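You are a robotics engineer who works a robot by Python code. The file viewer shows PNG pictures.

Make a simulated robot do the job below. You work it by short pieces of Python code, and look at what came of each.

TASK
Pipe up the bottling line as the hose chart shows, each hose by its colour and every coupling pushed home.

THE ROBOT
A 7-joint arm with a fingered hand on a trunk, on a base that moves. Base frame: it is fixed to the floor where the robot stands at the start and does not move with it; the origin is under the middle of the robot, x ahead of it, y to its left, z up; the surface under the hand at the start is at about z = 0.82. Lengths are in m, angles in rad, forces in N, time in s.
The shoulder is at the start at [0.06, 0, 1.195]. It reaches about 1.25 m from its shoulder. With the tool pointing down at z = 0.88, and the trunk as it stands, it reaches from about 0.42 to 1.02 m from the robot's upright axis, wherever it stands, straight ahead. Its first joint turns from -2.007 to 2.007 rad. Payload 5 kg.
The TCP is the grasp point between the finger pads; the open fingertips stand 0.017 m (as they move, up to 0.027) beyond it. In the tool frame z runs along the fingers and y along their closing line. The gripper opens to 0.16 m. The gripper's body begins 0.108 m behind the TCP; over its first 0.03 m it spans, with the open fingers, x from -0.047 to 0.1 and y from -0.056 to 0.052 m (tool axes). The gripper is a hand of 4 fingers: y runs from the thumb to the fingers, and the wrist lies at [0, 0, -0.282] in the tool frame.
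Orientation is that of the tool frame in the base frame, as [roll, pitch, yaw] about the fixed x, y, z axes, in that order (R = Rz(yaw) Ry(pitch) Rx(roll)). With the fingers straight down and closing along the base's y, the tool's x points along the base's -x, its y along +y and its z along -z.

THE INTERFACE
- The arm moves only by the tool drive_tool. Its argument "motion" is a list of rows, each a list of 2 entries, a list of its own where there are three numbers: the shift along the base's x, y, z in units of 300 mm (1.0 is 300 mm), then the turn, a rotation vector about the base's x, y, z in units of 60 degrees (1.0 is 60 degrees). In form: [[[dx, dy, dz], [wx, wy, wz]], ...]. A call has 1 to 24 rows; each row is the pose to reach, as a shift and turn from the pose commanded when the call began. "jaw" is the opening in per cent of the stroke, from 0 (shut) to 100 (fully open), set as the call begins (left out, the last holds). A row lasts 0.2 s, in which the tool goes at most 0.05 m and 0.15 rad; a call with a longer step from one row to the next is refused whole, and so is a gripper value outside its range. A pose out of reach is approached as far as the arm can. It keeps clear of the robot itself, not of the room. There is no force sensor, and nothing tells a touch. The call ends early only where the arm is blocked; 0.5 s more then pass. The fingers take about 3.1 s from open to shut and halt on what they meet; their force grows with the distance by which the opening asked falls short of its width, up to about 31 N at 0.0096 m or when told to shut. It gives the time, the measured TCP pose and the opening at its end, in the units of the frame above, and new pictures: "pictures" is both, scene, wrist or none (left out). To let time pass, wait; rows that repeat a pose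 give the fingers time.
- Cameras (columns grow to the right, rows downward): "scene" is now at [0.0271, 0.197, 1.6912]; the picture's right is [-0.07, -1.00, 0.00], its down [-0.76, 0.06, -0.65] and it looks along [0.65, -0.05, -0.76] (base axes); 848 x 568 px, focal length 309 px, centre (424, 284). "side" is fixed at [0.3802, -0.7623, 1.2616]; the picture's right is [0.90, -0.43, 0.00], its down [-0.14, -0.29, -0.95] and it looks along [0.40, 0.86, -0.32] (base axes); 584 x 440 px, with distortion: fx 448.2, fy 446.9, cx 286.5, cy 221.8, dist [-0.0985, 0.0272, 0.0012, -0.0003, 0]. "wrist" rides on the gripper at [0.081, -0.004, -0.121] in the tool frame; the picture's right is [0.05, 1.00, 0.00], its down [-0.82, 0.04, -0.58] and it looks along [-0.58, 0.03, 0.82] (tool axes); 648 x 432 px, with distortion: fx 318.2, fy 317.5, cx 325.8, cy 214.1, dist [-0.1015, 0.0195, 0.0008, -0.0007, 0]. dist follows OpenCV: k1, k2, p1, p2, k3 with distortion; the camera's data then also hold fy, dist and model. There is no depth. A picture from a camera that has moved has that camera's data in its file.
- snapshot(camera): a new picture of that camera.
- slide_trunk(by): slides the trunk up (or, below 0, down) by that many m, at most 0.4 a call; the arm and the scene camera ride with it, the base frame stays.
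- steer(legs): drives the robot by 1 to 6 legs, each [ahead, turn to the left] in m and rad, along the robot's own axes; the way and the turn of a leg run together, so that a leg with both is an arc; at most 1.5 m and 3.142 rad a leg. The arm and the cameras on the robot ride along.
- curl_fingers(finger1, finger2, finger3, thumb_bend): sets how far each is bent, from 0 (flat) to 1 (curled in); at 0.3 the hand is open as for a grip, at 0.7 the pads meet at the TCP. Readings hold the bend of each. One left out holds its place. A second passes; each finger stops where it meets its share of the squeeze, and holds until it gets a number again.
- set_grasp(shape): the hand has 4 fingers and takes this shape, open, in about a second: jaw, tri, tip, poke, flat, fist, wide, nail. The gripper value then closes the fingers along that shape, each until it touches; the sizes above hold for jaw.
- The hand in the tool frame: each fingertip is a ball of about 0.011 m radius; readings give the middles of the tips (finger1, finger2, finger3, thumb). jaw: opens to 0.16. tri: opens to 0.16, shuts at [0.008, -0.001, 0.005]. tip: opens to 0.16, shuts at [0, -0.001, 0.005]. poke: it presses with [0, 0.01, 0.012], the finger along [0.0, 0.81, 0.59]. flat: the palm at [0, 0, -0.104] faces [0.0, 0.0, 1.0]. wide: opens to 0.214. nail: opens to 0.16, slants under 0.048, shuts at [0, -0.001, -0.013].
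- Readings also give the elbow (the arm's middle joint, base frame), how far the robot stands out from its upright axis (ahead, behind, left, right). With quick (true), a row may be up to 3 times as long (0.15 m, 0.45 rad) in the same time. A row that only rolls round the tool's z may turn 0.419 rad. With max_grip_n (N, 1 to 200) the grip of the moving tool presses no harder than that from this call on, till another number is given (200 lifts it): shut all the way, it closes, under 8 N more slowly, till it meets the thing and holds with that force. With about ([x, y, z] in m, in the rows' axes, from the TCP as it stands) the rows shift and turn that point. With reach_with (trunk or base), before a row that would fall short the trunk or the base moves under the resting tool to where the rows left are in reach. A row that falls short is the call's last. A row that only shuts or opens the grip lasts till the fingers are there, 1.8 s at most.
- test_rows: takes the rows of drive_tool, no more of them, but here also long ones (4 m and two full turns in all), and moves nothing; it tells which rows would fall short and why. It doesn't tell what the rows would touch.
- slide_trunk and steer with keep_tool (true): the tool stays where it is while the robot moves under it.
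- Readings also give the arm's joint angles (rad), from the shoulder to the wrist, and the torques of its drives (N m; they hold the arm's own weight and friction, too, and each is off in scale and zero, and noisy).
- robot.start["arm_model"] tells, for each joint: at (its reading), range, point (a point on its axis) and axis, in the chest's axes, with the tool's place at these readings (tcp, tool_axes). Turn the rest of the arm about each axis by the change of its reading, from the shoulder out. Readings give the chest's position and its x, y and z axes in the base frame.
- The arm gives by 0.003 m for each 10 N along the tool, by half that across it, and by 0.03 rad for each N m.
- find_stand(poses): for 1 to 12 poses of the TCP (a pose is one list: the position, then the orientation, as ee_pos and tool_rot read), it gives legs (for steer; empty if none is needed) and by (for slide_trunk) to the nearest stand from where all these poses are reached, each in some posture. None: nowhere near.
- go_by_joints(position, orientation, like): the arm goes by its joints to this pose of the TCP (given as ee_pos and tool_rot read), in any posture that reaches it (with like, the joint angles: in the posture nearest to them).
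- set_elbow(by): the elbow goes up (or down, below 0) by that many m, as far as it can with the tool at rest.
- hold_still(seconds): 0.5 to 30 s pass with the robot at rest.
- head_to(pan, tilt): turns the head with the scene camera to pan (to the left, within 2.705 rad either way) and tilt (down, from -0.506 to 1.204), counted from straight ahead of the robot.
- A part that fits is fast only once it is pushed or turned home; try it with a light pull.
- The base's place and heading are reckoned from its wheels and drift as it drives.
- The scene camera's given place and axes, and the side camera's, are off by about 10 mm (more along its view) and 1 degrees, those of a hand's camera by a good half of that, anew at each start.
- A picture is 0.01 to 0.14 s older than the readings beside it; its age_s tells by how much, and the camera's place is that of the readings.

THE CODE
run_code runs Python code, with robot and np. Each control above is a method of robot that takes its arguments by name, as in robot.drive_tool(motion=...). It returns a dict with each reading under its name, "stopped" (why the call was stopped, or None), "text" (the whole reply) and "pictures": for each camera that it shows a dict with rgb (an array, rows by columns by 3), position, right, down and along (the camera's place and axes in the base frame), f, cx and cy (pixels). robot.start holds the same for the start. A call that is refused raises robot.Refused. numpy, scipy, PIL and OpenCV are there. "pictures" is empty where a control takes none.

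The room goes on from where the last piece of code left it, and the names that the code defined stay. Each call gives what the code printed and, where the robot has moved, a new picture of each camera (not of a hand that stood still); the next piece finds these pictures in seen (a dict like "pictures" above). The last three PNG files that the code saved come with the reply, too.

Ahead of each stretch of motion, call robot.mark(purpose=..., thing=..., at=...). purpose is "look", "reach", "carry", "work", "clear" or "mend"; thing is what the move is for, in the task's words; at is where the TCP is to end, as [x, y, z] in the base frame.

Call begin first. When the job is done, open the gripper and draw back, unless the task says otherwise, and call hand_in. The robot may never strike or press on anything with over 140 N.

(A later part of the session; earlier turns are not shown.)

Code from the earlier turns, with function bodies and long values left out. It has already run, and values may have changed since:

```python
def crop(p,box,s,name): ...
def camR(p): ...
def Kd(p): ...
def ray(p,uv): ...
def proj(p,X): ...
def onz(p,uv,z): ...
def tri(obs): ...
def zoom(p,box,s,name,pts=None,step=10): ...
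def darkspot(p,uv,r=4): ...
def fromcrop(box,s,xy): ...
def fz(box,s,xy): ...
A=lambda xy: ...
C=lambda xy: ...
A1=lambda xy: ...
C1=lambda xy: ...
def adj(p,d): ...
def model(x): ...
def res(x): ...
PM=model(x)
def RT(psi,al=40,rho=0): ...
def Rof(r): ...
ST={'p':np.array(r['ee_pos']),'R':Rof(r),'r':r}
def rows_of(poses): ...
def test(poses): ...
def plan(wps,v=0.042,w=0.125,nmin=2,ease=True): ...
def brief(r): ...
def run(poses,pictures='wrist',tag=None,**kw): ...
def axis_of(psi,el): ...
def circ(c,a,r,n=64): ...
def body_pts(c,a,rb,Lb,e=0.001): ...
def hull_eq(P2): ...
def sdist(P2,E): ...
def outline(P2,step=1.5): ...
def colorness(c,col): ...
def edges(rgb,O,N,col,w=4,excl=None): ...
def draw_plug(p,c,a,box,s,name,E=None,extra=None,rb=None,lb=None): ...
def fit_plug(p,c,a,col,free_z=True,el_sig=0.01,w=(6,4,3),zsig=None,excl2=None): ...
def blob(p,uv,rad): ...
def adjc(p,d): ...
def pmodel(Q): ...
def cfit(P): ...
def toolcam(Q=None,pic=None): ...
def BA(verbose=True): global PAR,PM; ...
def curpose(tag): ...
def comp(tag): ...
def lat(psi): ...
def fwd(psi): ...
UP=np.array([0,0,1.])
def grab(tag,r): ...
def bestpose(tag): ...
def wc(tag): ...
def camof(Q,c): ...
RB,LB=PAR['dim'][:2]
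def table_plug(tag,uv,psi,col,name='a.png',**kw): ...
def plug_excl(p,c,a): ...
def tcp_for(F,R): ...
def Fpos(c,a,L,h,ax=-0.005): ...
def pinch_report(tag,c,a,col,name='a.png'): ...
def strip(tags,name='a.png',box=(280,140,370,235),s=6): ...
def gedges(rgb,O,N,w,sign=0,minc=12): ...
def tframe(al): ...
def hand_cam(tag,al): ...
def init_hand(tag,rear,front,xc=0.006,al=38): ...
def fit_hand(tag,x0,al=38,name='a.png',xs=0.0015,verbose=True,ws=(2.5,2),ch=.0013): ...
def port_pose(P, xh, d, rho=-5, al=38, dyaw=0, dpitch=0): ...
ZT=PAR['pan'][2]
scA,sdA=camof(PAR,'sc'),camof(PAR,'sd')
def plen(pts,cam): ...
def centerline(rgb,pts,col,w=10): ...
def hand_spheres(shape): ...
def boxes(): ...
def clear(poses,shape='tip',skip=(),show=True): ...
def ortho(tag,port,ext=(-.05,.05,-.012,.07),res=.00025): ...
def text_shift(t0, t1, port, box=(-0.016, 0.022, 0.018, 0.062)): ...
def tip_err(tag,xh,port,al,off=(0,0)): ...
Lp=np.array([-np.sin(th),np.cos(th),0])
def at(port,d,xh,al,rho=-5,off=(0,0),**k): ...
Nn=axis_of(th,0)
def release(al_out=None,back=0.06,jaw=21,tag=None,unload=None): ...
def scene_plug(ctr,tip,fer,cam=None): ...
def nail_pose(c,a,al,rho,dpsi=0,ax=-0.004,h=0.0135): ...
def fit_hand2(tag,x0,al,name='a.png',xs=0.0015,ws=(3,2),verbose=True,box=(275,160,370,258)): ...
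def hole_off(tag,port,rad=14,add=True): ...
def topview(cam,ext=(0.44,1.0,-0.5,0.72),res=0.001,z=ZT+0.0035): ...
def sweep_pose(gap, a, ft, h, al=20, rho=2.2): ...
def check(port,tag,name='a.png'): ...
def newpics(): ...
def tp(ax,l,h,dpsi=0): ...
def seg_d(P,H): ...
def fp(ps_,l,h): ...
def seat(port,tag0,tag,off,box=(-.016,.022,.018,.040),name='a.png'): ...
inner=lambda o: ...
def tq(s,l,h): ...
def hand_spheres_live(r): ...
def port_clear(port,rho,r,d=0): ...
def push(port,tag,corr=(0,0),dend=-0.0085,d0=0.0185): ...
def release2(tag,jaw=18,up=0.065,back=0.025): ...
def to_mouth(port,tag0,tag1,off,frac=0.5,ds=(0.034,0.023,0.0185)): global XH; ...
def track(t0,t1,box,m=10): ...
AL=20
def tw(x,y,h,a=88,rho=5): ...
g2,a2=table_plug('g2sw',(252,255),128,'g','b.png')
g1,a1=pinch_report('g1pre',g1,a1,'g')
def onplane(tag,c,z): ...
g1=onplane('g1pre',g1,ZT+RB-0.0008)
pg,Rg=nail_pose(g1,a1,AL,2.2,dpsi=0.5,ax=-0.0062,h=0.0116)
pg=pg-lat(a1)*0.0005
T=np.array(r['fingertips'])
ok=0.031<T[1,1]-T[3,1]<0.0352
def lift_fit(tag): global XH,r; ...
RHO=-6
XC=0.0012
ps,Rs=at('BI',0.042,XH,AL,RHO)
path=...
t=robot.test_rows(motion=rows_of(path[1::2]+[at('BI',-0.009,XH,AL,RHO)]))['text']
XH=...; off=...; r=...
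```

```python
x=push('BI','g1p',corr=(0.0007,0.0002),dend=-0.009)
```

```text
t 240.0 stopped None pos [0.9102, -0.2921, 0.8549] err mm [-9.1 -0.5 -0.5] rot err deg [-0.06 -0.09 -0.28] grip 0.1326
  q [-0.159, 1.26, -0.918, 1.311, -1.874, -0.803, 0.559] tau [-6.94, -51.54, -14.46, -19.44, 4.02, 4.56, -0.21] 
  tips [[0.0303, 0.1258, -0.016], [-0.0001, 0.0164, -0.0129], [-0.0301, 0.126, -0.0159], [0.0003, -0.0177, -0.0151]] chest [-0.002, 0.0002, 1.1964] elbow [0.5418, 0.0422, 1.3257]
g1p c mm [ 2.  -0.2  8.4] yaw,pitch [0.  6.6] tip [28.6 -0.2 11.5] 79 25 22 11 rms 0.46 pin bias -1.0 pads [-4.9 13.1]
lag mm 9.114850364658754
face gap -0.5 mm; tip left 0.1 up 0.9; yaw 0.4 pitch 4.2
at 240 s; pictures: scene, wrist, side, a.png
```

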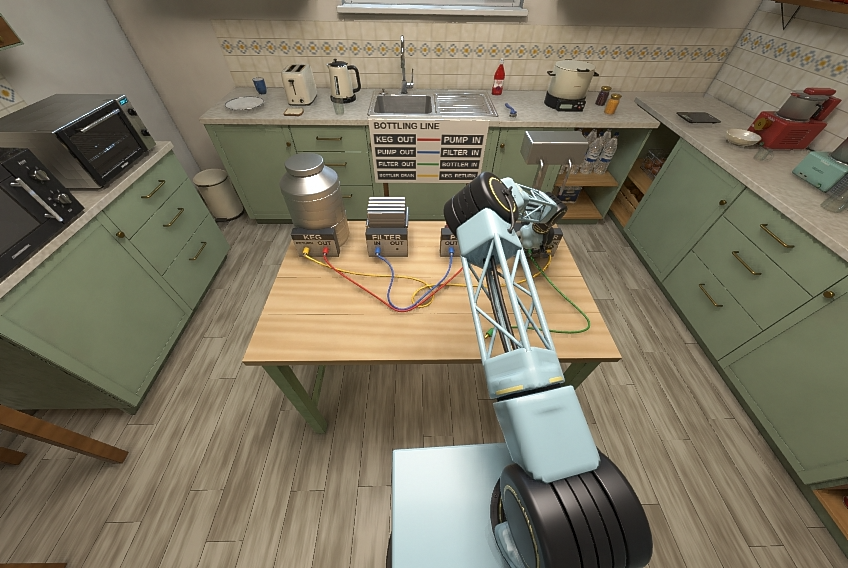

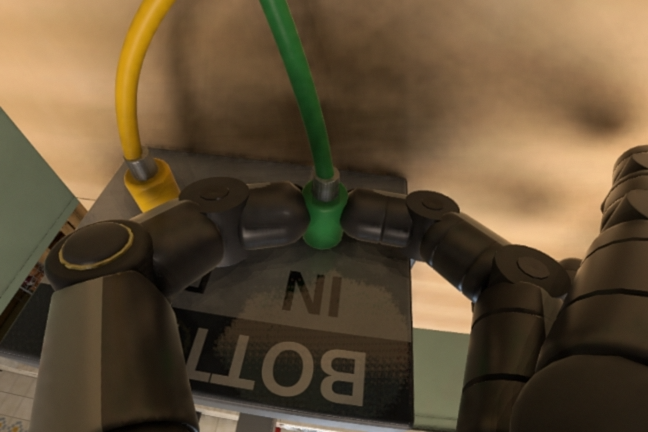

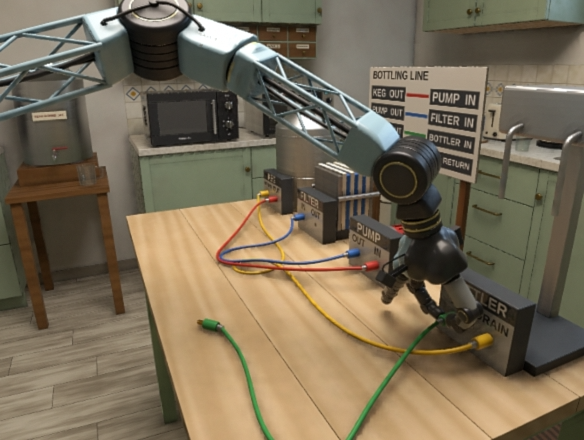

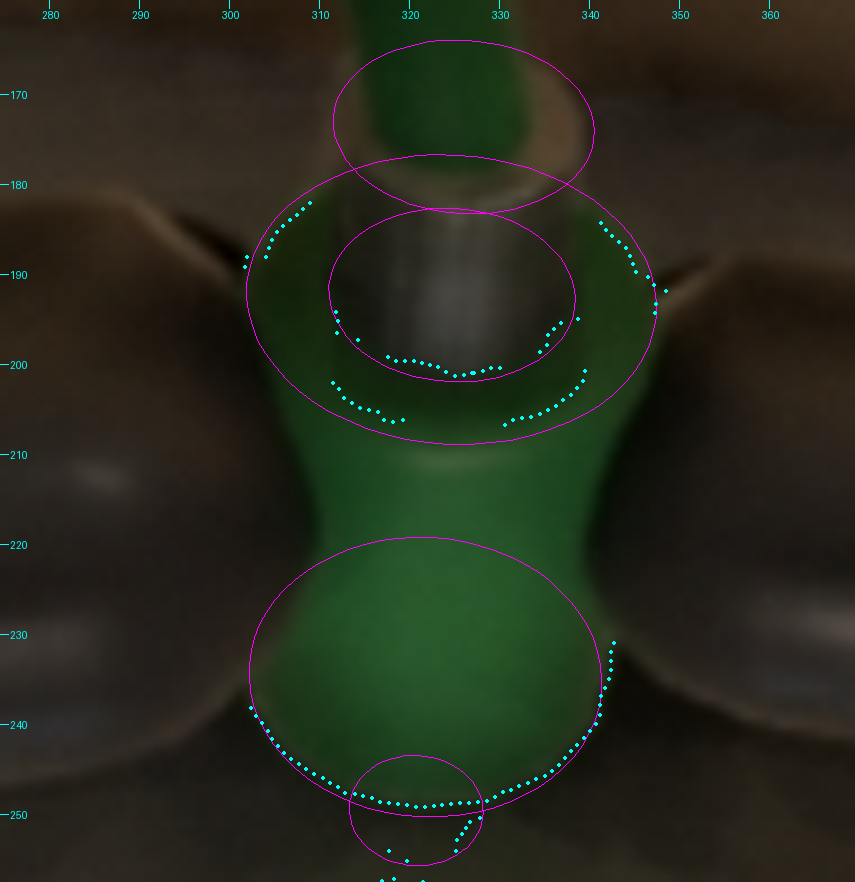

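```python
r=release2('bi_rel',jaw=17)
check('BI','bi_rel','b.png')
seat('BI','g1s','bi_rel',off)
newpics(); zoom(sdA,(185,305,245,350),16,'c.png',step=5)
```

```text
t 240.6 stopped None pos [0.9099, -0.2914, 0.8567] err mm [ 0.7 -0.2  1.3] rot err deg [-0.11 -0.31 -0.36] grip 0.1325
  q [-0.164, 1.251, -0.915, 1.326, -1.866, -0.794, 0.541] tau [-4.85, -41.76, -11.48, -6.0, 0.2, -0.37, -0.23] 
  tips [[0.0303, 0.1258, -0.016], [-0.0004, 0.0151, -0.0126], [-0.0301, 0.126, -0.0159], [-0.0003, -0.0191, -0.0145]] chest [0.0005, 0.0005, 1.1947] elbow [0.5424, 0.0417, 1.3287]
t 243.1 stopped None pos [0.883, -0.2838, 0.9194] err mm [-1.6 -0.5 -0.7] rot err deg [-0.11 -0.31 -0.36] grip 0.0283
  q [-0.218, 1.145, -0.96, 1.44, -1.897, -0.824, 0.515] tau [-4.56, -42.6, -14.54, -7.63, 0.33, 0.25, -0.29] 
  tips [[0.0304, 0.1251, -0.0149], [-0.0005, 0.0242, -0.0122], [-0.0301, 0.1243, -0.015], [0.0004, -0.0258, -0.014]] chest [0.0007, 0.0003, 1.1946] elbow [0.5212, 0.0639, 1.3787]
shift [ 1.   -0.25] 0.9
1 mm out = px [ 0.07 -1.18]
[0.0279 0.1964 1.6918]
at 243 s; pictures: scene, wrist, side, b.png, a.png, c.png
```

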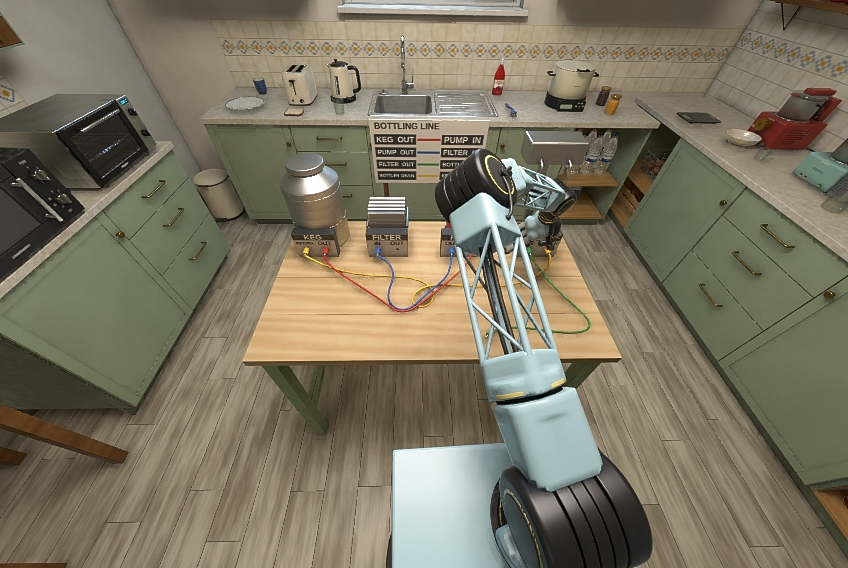

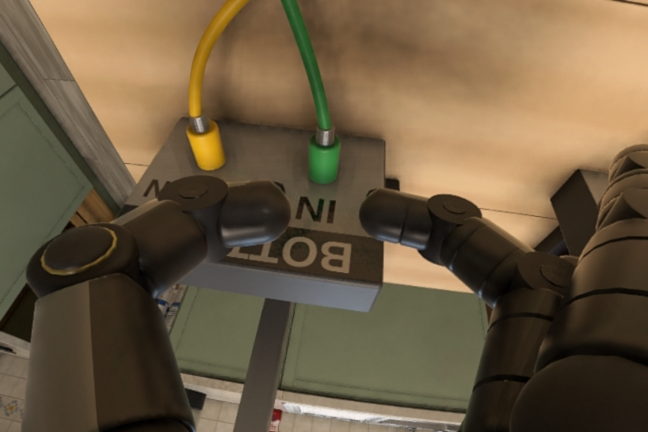

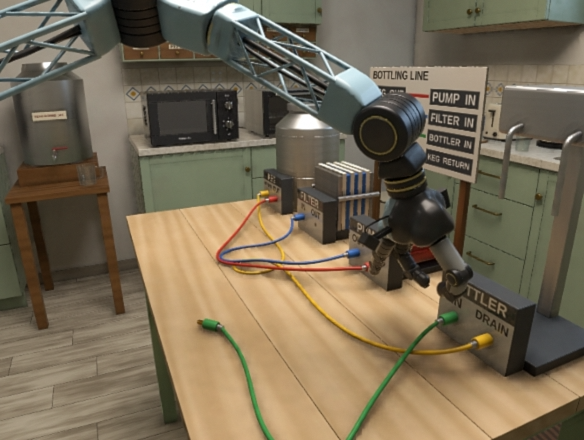

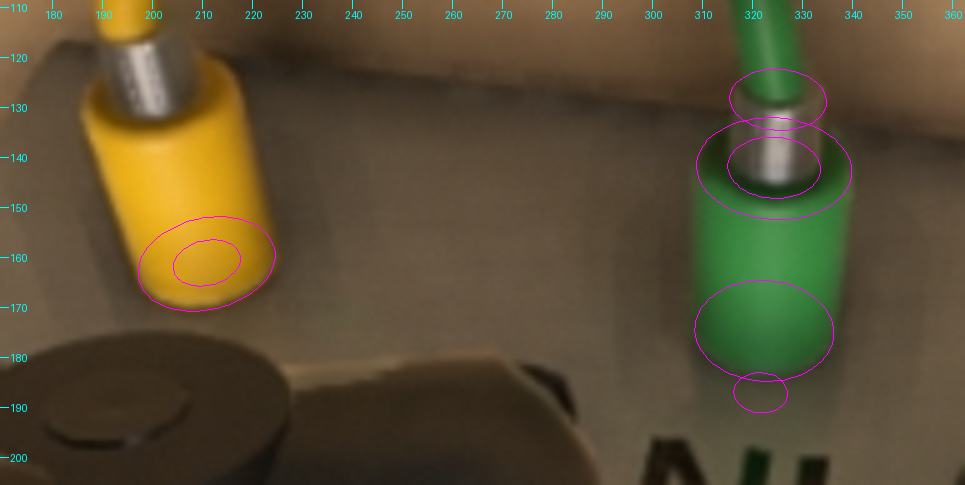

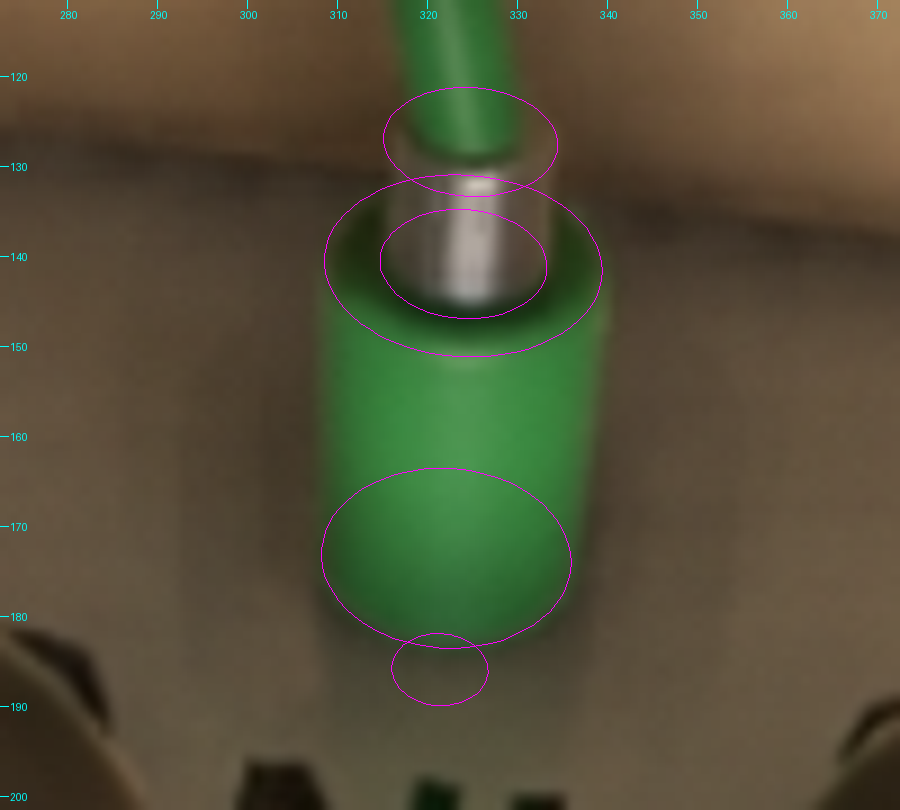

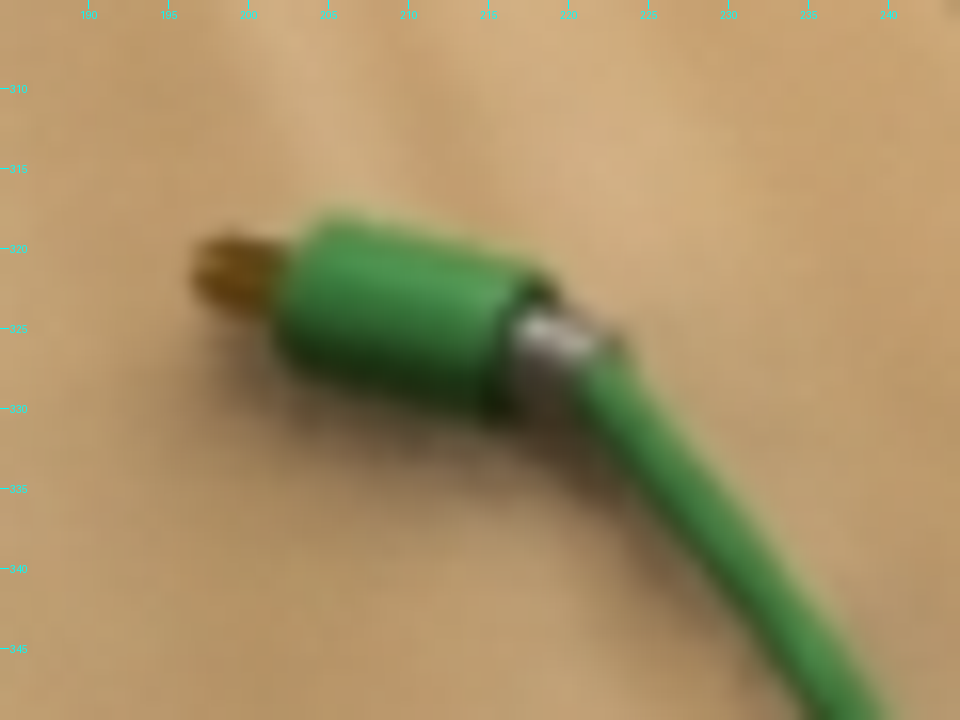

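```python
print(scene_plug((210.3,324.3),(196.5,321.3),(222,327),sdA),g2,a2)
g2[2]=ZT+RB
pg,Rg=nail_pose(g2,a2,AL,2.2,dpsi=0.5,ax=-0.006,h=0.0118); pp=pg+UP*0.026
path=plan([(ST['p']+[-0.045,0.015,0.012],RT(12,20,-4)),((0.68,-0.16,0.925),RT(75,20,0)),(pp+[0.012,-0.01,0.022],RT(a2-5,20,2)),(pp,Rg)],v=0.045,w=0.14)
print(len(path)); clear(path,'nail',skip=('table',))
t=robot.test_rows(motion=rows_of(path+[(pg,Rg)]))['text']; print(t)
if t.startswith('every'):
    robot.mark(purpose="reach",thing="green hose, second coupling",at=list(map(float,pg)))
    r=run(path,tag='g2pre')
    g2,a2=pinch_report('g2pre',g2,a2,'g')
```

```text
(array([ 0.5644, -0.0733,  0.8305]), np.float64(132.6949895877034)) [ 0.5639 -0.0743  0.8299] 128.43754297051572
18
clear: {}
every row is in reach
fingertips at the last pose, as now bent (base frame): [[0.487, -0.181, 0.83], [0.548, -0.095, 0.833], [0.452, -0.137, 0.85], [0.587, -0.064, 0.833]]
t 247.1 stopped None pos [0.5631, -0.0774, 0.8474] err mm [-0.6 -0.6  0.2] rot err deg [ 0.2  -0.14 -0.19] grip 0.0283
  q [-0.194, 0.867, -0.559, 1.988, -2.344, -0.897, -1.602] tau [-4.28, -34.04, -6.81, -5.79, 0.0, -0.83, -0.13] 
  tips [[0.0304, 0.1251, -0.0149], [-0.0005, 0.0242, -0.0122], [-0.0301, 0.1243, -0.015], [0.0004, -0.0258, -0.014]] chest [-0.0, 0.0004, 1.1947] elbow [0.4631, 0.0593, 1.49]
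[ 0.5647 -0.0699  0.8284] [129.7365   1.7534] 82 0.22
[[-36.6 131.1  26.5]
 [ -8.4  29.4  31. ]
 [ 20.2 128.5  47.3]
 [-10.8 -20.5  30.6]] [0.0335 0.038  0.0543 0.0377]
at 247 s; pictures: scene, wrist, side, a.png
```

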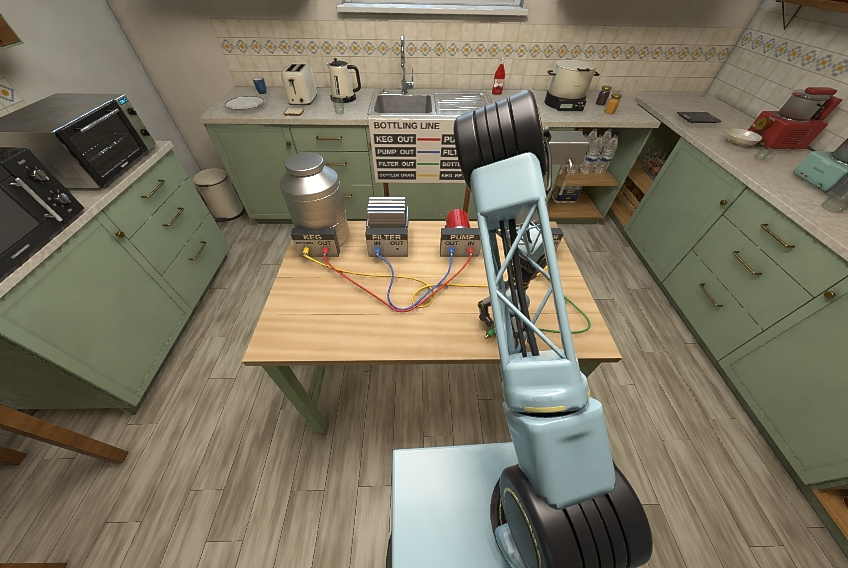

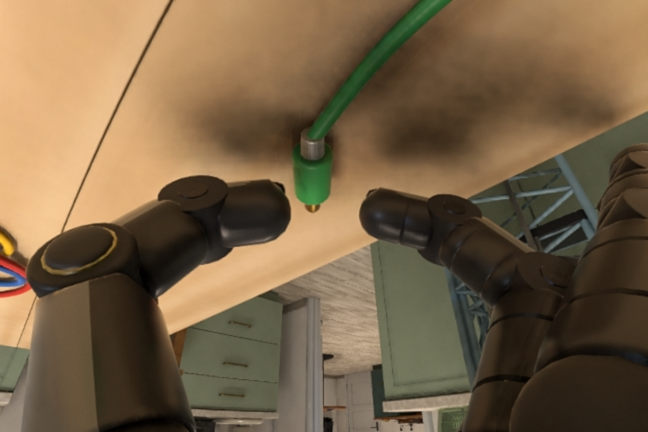

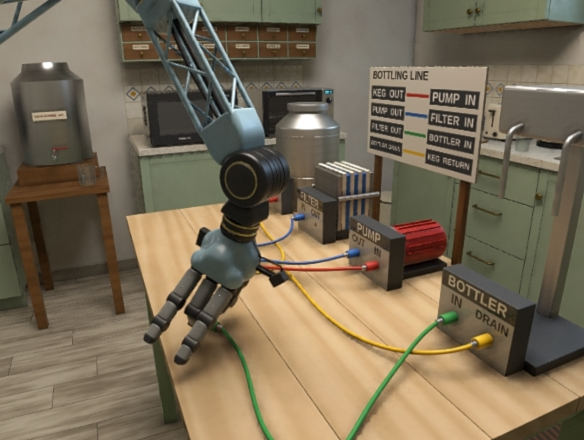

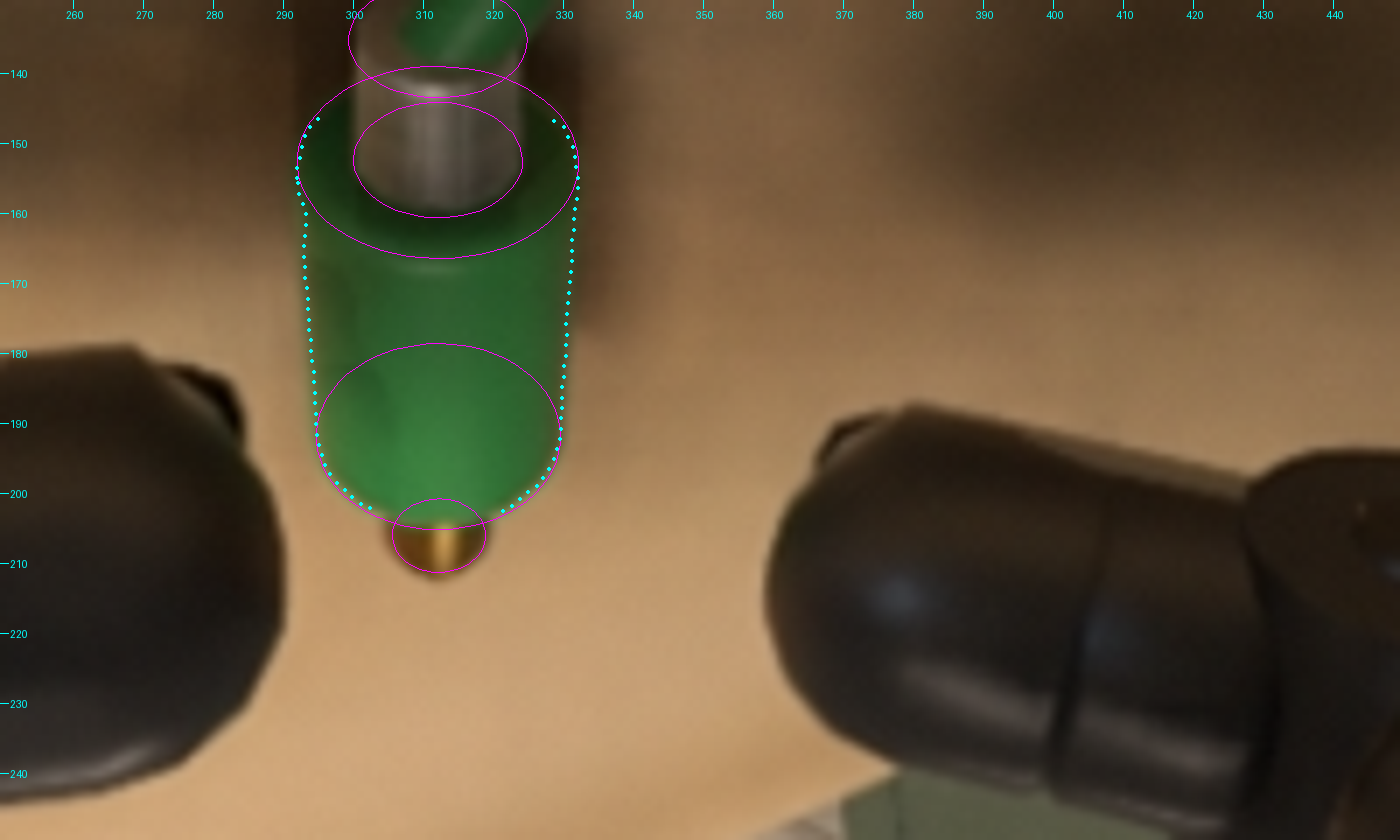

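```python
g2=onplane('g2pre',g2,ZT+RB-0.0008); print(g2)
pg,Rg=nail_pose(g2,a2,AL,2.2,dpsi=0.5,ax=-0.007,h=0.0116); pg=pg-lat(a2)*0.0005
r=run([(pg+UP*h,Rg) for h in (.016,.005,0)],pictures=None)
r=run([(pg,Rg)],jaw=0,tag='g2c')
T=np.array(r['fingertips']); ok=0.031<T[1,1]-T[3,1]<0.0365; print('pinch width',T[1,1]-T[3,1],ok)
XC=0.002
if ok:
    robot.mark(purpose="carry",thing="green hose coupling to FILTER OUT",at=list(map(float,PM['FO']-Nn*0.06)))
    r=run([(pg+UP*h,Rg) for h in (.005,.013,.023,.035)],pictures=None)
    r=robot.curl_fingers(finger1=0,finger3=0); print(r['fingertips'],r['grip_width']); grab('g2l',r)
    x0=init_hand('g2l',(321,195),(318,249),XC,AL)
    XH=fit_hand2('g2l',x0,AL,ws=(5,3,2))
    for rho in (36,38,40): port_clear('FO',rho,r)
```

```text
[ 0.5656 -0.0711  0.8297]
t 248.1 stopped None pos [0.5669, -0.074, 0.8208] err mm [ 0.4  0.  -0.2] rot err deg [0.11 0.07 0.02] grip 0.0286
  q [-0.185, 0.913, -0.531, 1.97, -2.327, -0.869, -1.628] tau [-4.94, -34.09, -6.52, -4.48, -0.19, -0.62, -0.2] 
  tips [[0.0304, 0.1251, -0.0149], [-0.0005, 0.0242, -0.0122], [-0.0301, 0.1243, -0.015], [0.0004, -0.0258, -0.014]] chest [-0.0, 0.0006, 1.1947] elbow [0.4757, 0.0551, 1.4721]
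t 249.6 stopped None pos [0.5668, -0.0753, 0.8226] err mm [ 0.3 -1.3  1.6] rot err deg [-0.38  0.57 -0.06] grip 0.0119
  q [-0.195, 0.913, -0.539, 1.969, -2.335, -0.871, -1.613] tau [-4.61, -34.53, -4.48, -5.51, 0.58, -0.79, -0.5] 
  tips [[0.0302, 0.1198, -0.0111], [-0.001, 0.0148, -0.0127], [-0.0303, 0.1127, -0.005], [0.0009, -0.0205, -0.0154]] chest [0.0007, -0.0001, 1.1956] elbow [0.4712, 0.0582, 1.4701]
pinch width 0.0353 True
t 250.9 stopped None pos [0.5657, -0.0737, 0.8552] err mm [-0.8  0.3 -0.8] rot err deg [ 0.17 -0.01  0.1 ] grip 0.0105
  q [-0.209, 0.852, -0.564, 1.988, -2.363, -0.906, -1.599] tau [-3.94, -34.69, -6.27, -6.06, -0.21, -1.07, -0.28] 
  tips [[0.0299, 0.1009, 0.0028], [-0.0003, 0.0153, -0.0122], [-0.0297, 0.0962, 0.0042], [0.0004, -0.0202, -0.0137]] chest [0.0011, -0.0002, 1.1955] elbow [0.4556, 0.0612, 1.4984]
[[0.0298, 0.1111, -0.0033], [-0.0003, 0.0153, -0.0122], [-0.0294, 0.1216, -0.0124], [0.0004, -0.0202, -0.0137]] 0.1196
g2l c mm [ 2.2 -1.7  7.9] yaw,pitch [-0.6  0.9] tip [29.  -2.   8.3] 75 26 25 15 rms 0.51 pin bias -0.6 pads [-4.5 12.2]
FO 36 {'F': (np.float64(-0.7), np.float64(5.6)), 'stack': (np.float64(23.0), np.float64(45.6)), 'table': (np.float64(87.0), np.float64(6.7))}
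FO 38 {'F': (np.float64(2.4), np.float64(5.6)), 'stack': (np.float64(23.0), np.float64(45.6)), 'table': (np.float64(90.5), np.float64(5.3))}
FO 40 {'F': (np.float64(5.5), np.float64(5.6)), 'stack': (np.float64(23.0), np.float64(45.6)), 'table': (np.float64(93.8), np.float64(4.0))}
at 252 s; pictures: scene, wrist, side, a.png
```

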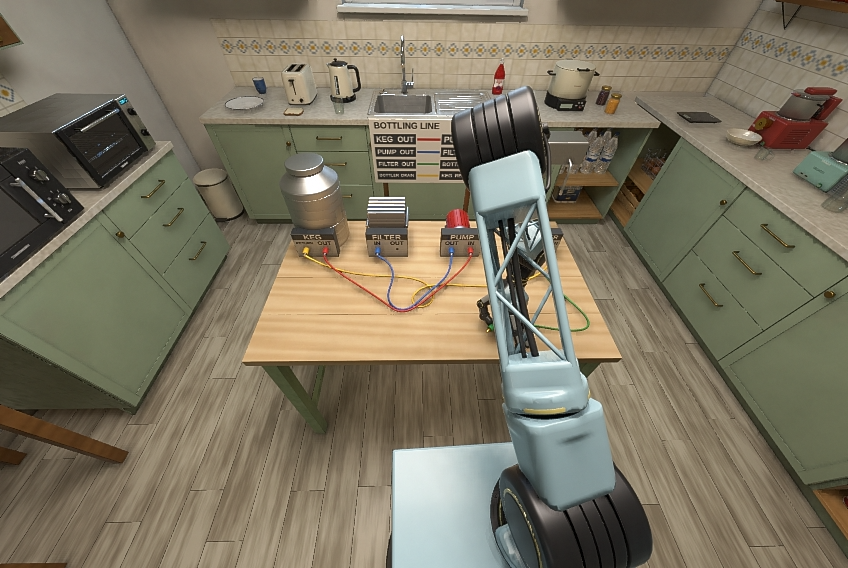

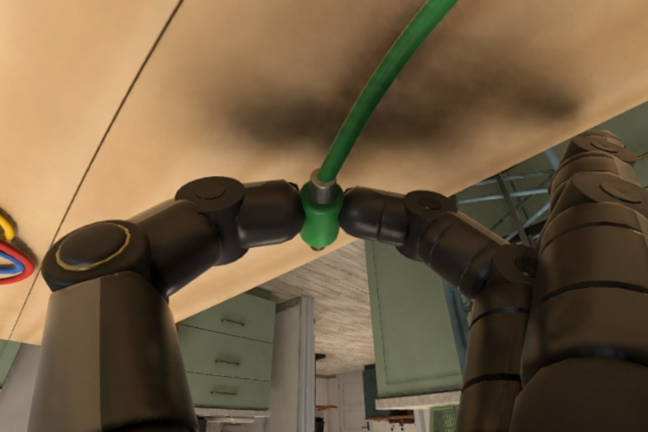

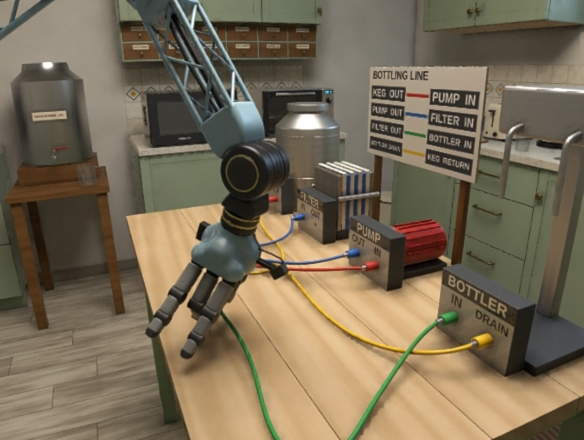

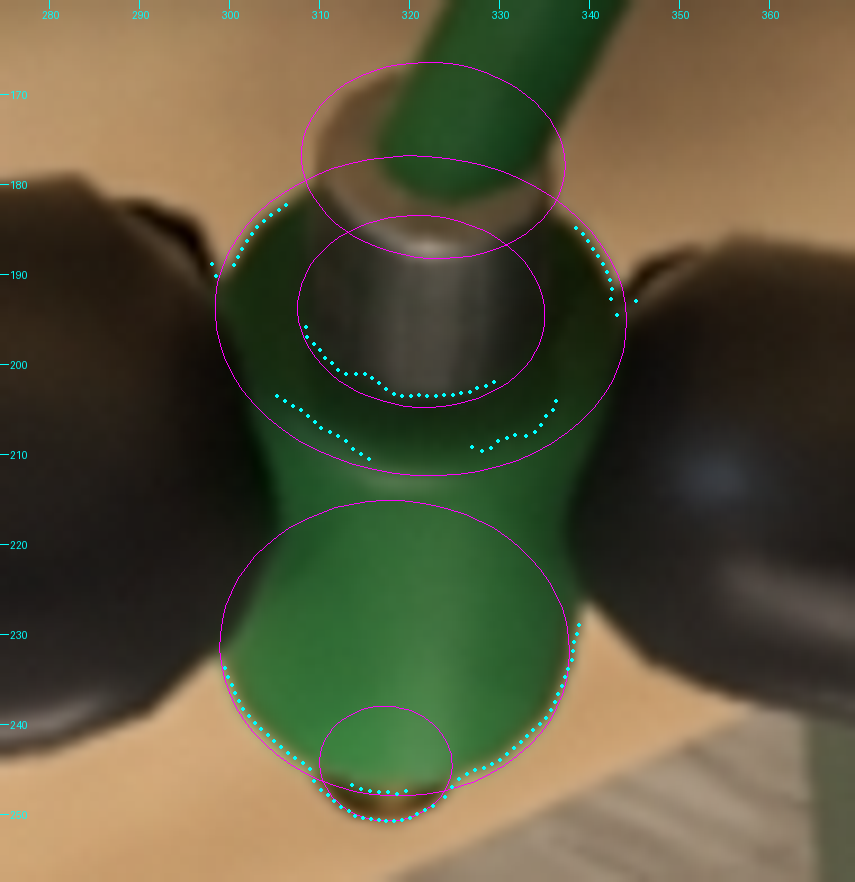

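```python
RHO=38
ps,Rs=at('FO',0.040,XH,AL,RHO); print(ps)
path=plan([(ST['p']+[0.002,0.018,0.04],RT(123,20,4)),((0.65,0.07,0.945),RT(82,20,14)),((0.785,0.195,0.94),RT(30,20,28)),(ps+[-0.016,-0.002,0.03],RT(3,20,36)),(ps,Rs)],v=0.028,w=0.125)
print(len(path)); clear(path,'nail')
t=robot.test_rows(motion=rows_of(path[1::2]+[at('FO',-0.009,XH,AL,RHO)]))['text']; print(t)
if t.startswith('every'):
    r=run(path,tag='g2s')
    XH=fit_hand2('g2s',np.r_[XC,XH[1:]],AL,ws=(4,3,2),box=(275,155,370,290))
    off=hole_off('g2s','FO',rad=11)
    tip_err('g2s',XH,'FO',AL,off); port_clear('FO',RHO,r)
```

```text
[0.8934 0.2399 0.8595]
23
clear: {'F': (28, 22, (-0.03, 0.126, -0.016)), 'table': (2, 22, (0.0, -0.052, -0.014))}
every row is in reach
fingertips at the last pose, as now bent (base frame): [[0.916, 0.33, 0.922], [0.938, 0.243, 0.878], [0.969, 0.32, 0.951], [0.937, 0.214, 0.858]]
t 256.9 stopped None pos [0.892, 0.2401, 0.8598] err mm [-1.4  0.2  0.3] rot err deg [ 0.12 -0.04  0.18] grip 0.1208
  q [-0.464, 1.091, -0.539, 1.546, -1.382, -0.913, 0.576] tau [-4.34, -44.69, -6.75, -9.01, 1.03, -0.94, -0.16] 
  tips [[0.0302, 0.1119, -0.0035], [-0.0003, 0.0153, -0.0122], [-0.0301, 0.1209, -0.0118], [0.0004, -0.0202, -0.0137]] chest [0.0009, 0.0002, 1.194] elbow [0.4801, 0.1853, 1.3922]
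g2s c mm [ 4.9 -1.2  6.2] yaw,pitch [-1.9  1. ] tip [31.7 -2.1  6.6] 71 22 24 11 rms 0.52 pin bias -1.0 pads [-4.5 12.2]
FO hole [316.3047 270.7423] [16.  17.7] off mm [-0.0355  1.0429]
face gap 38.8 mm; tip left 1.0 up -2.5; yaw -0.9 pitch -0.8
FO 38 {'F': (np.float64(3.1), np.float64(7.2)), 'stack': (np.float64(27.7), np.float64(47.2)), 'table': (np.float64(91.6), np.float64(6.3))}
at 257 s; pictures: scene, wrist, side, a.png
```

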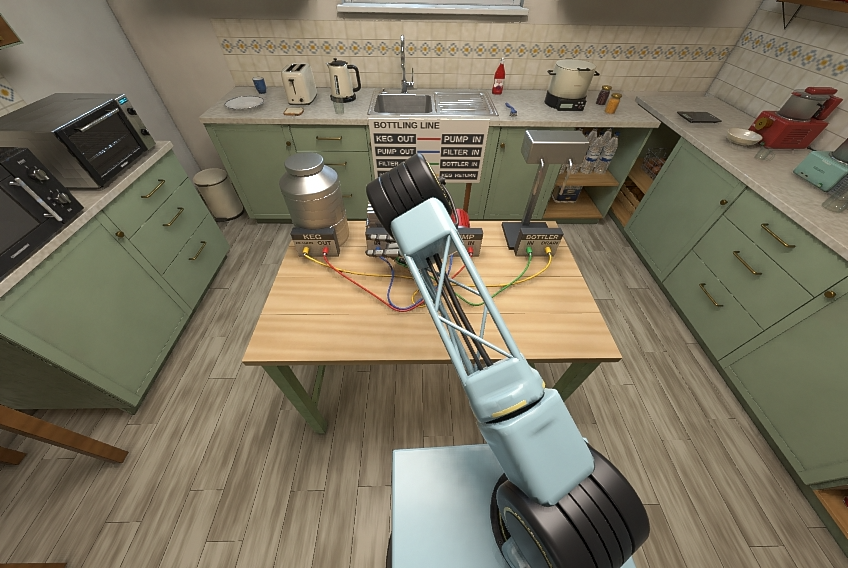

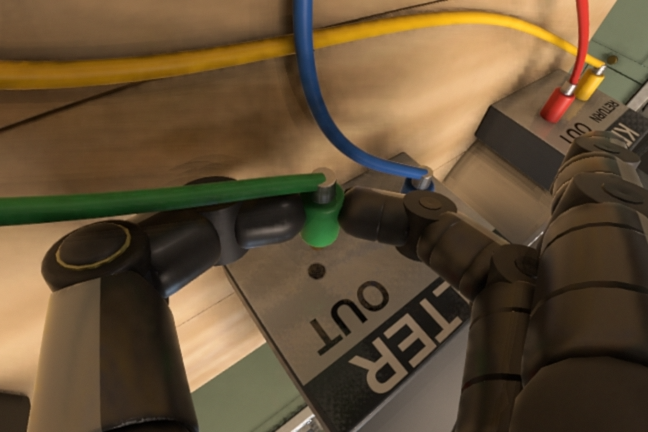

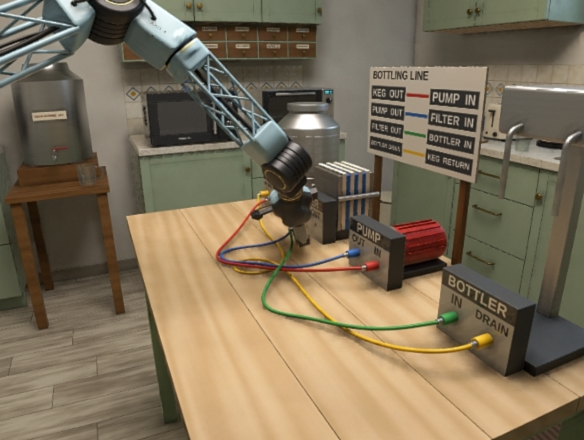

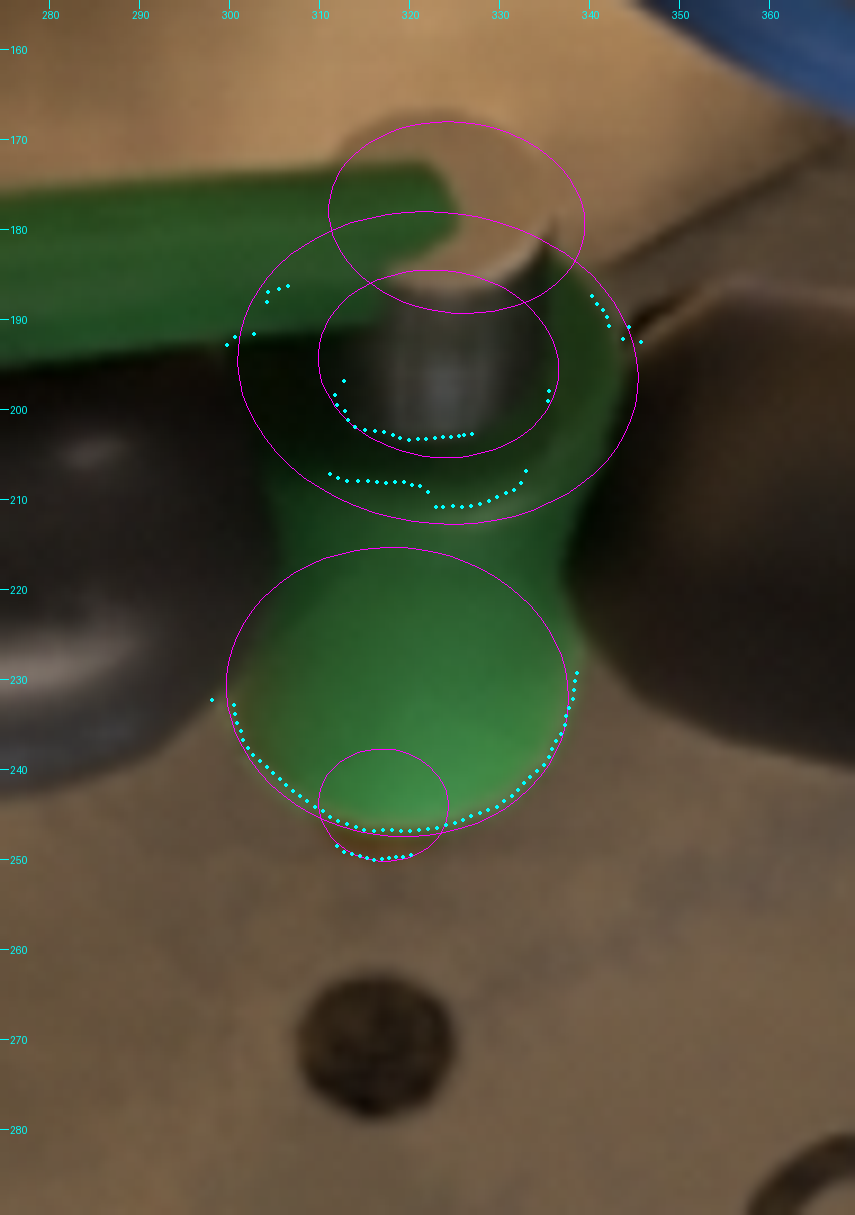

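```python
XH=np.array([0.0022,-0.0016,0.00765,np.radians(-1.1),np.radians(0.1)]); XG=XH.copy()
tip_err('g2s',XH,'FO',AL,off)
RHO=39.3; port_clear('FO',RHO,ST['r'])
robot.mark(purpose="work",thing="green hose coupling into FILTER OUT",at=list(map(float,at('FO',0,XH,AL,RHO)[0])))
r=run([at('FO',d,XH,AL,RHO,off*[1,0.6]) for d in (0.032,0.023,0.0185)],tag='g2i')
sh,mx=text_shift('g2s','g2i','FO',(-.016,.022,.018,.04)); print('text shift',sh*1e3,mx)
tip_err('g2i',XH,'FO',AL,off+sh)
print(track('g2s','g2i',(304,236,334,249),5),track('g2s','g2i',(318,185,340,208),5))
draw_plug(hand_cam('g2i',AL),XH[:3],axis_of(*XH[3:]),(275,160,370,280),9,'a.png')
```

```text
face gap 41.4 mm; tip left 0.3 up -1.6; yaw 0.3 pitch -1.0
FO 39.3 {'F': (np.float64(4.2), np.float64(5.3)), 'stack': (np.float64(23.4), np.float64(45.3)), 'table': (np.float64(92.8), np.float64(4.5))}
t 257.8 stopped None pos [0.9141, 0.2374, 0.8604] err mm [-0.8 -1.4  0. ] rot err deg [-0.27 -0.08 -0.11] grip 0.1208
  q [-0.442, 1.114, -0.534, 1.489, -1.377, -0.915, 0.593] tau [-4.23, -44.77, -7.62, -9.52, 1.28, -1.06, -0.2] 
  tips [[0.0302, 0.1119, -0.0035], [-0.0003, 0.0153, -0.0122], [-0.0301, 0.1209, -0.0118], [0.0004, -0.0202, -0.0137]] chest [0.0009, 0.0002, 1.194] elbow [0.4893, 0.1778, 1.3782]
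text shift [ 0. -1.] 0.9283598065376282
face gap 19.2 mm; tip left -1.3 up 0.4; yaw -0.1 pitch 0.1
(array([-0.75, -0.5 ]), 0.74) (array([0.25, 0.  ]), 0.99)
at 258 s; pictures: scene, wrist, side, a.png
```

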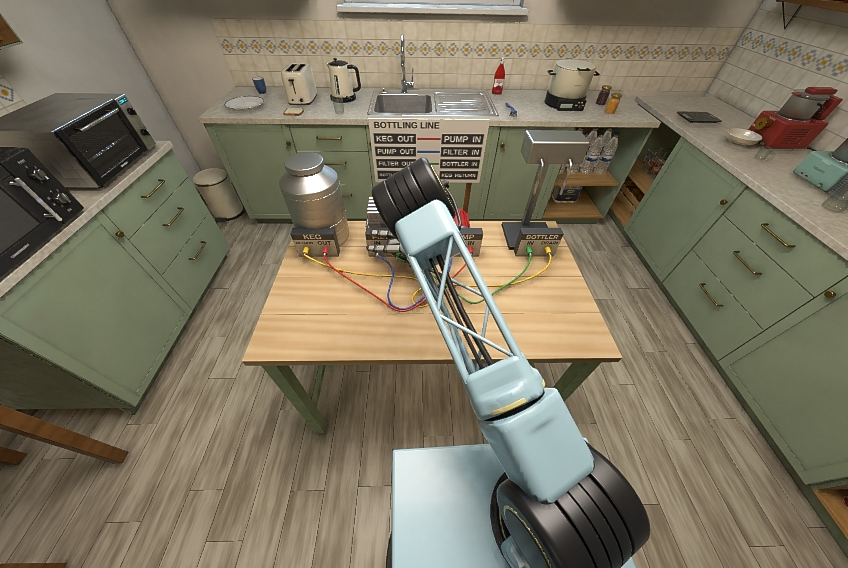

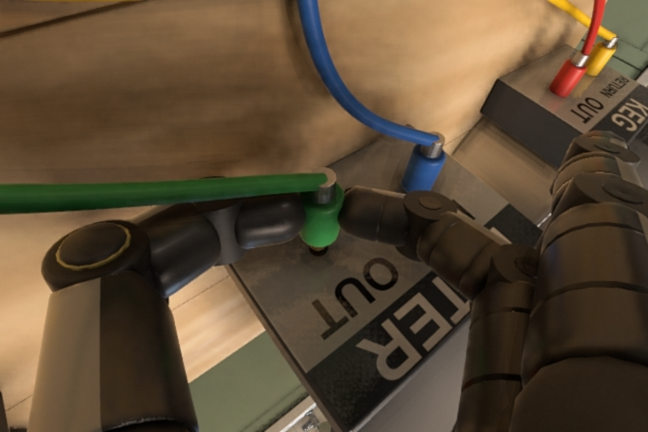

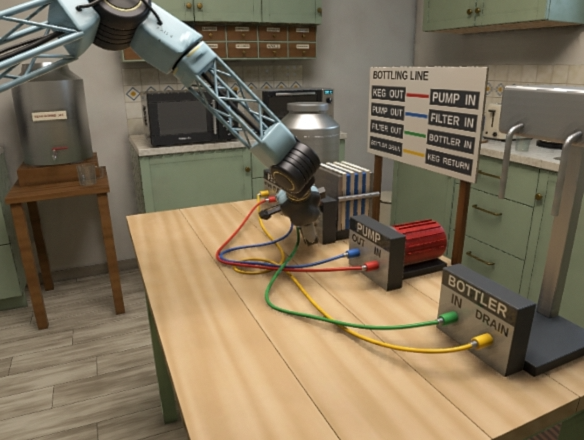

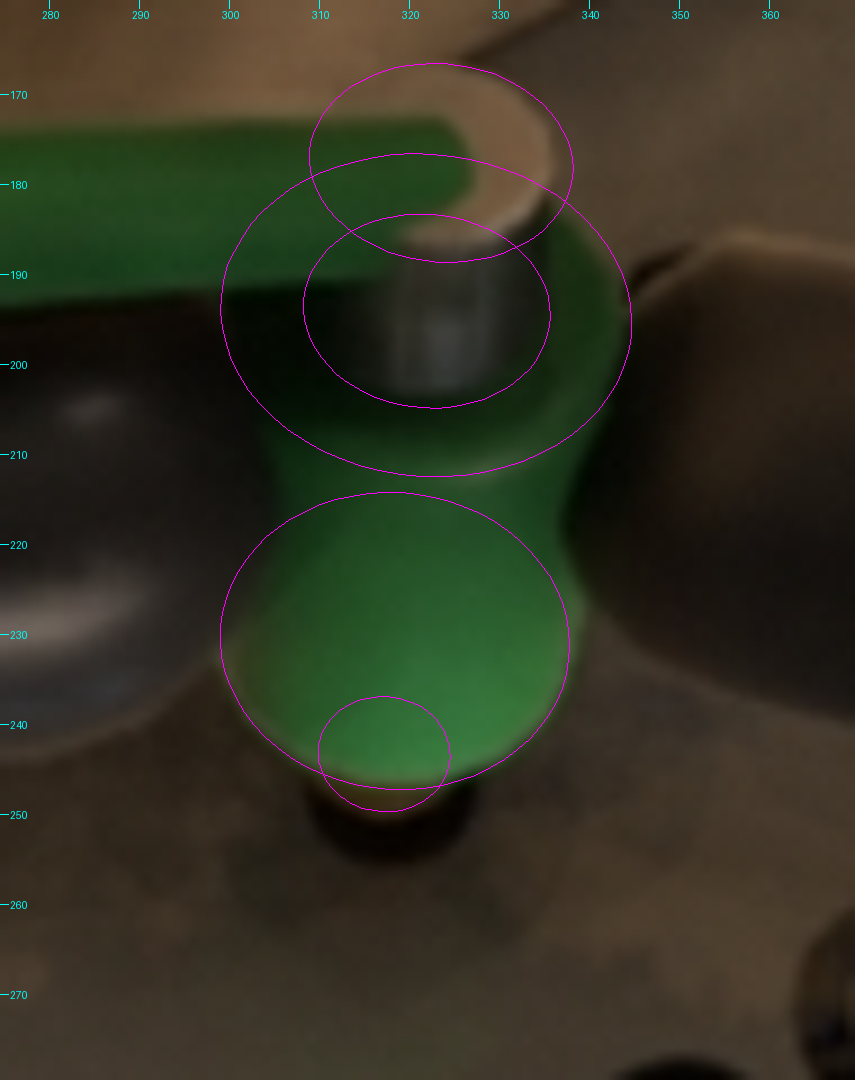

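```python
p0,R0=ST['p']+0.0012*Lp-0.0005*UP,ST['R']
r=run([(p0+Nn*(0.0185-d),R0) for d in (0.017,0.013,0.007,0.001,-0.004,-0.009)],tag='g2p')
print('lag mm',(ST['p']-np.array(r['ee_pos']))@Nn*1e3); tip_err('g2p',XH,'FO',AL)
print(track('g2i','g2p',(318,185,340,208),12))
cp=wc('g2p'); sh,mx=text_shift('g2s','g2p','FO',(-.016,.022,.018,.04)); print(sh,mx)
o=off+sh; c=PM['FO']+o[0]*Lp+o[1]*UP-Nn*LB/2
im=draw_plug(cp,c,Nn,(270,100,480,280),5,'a.png',extra=[circ(PM['FI']+sh[0]*Lp+sh[1]*UP-Nn*s_,Nn,RB) for s_ in (0,LB)])
```

```text
t 259.3 stopped None pos [0.9379, 0.2371, 0.8596] err mm [-4.6 -1.7 -0.3] rot err deg [-0.24  0.03 -0.16] grip 0.1207
  q [-0.424, 1.147, -0.538, 1.407, -1.41, -0.916, 0.656] tau [-4.04, -48.94, -8.47, -14.32, 3.24, 0.69, -0.29] 
  tips [[0.0302, 0.1119, -0.0035], [0.0005, 0.0149, -0.012], [-0.0301, 0.1209, -0.0118], [0.0004, -0.0202, -0.0137]] chest [0.0005, -0.0006, 1.1948] elbow [0.4978, 0.1741, 1.3642]
lag mm 4.495418502897812
face gap -3.9 mm; tip left -0.6 up 0.2; yaw -0.2 pitch -0.0
(array([  0.75, -12.  ]), 0.55)
[-0.001  -0.0013] 0.8145734667778015
at 259 s; pictures: scene, wrist, side, a.png
```

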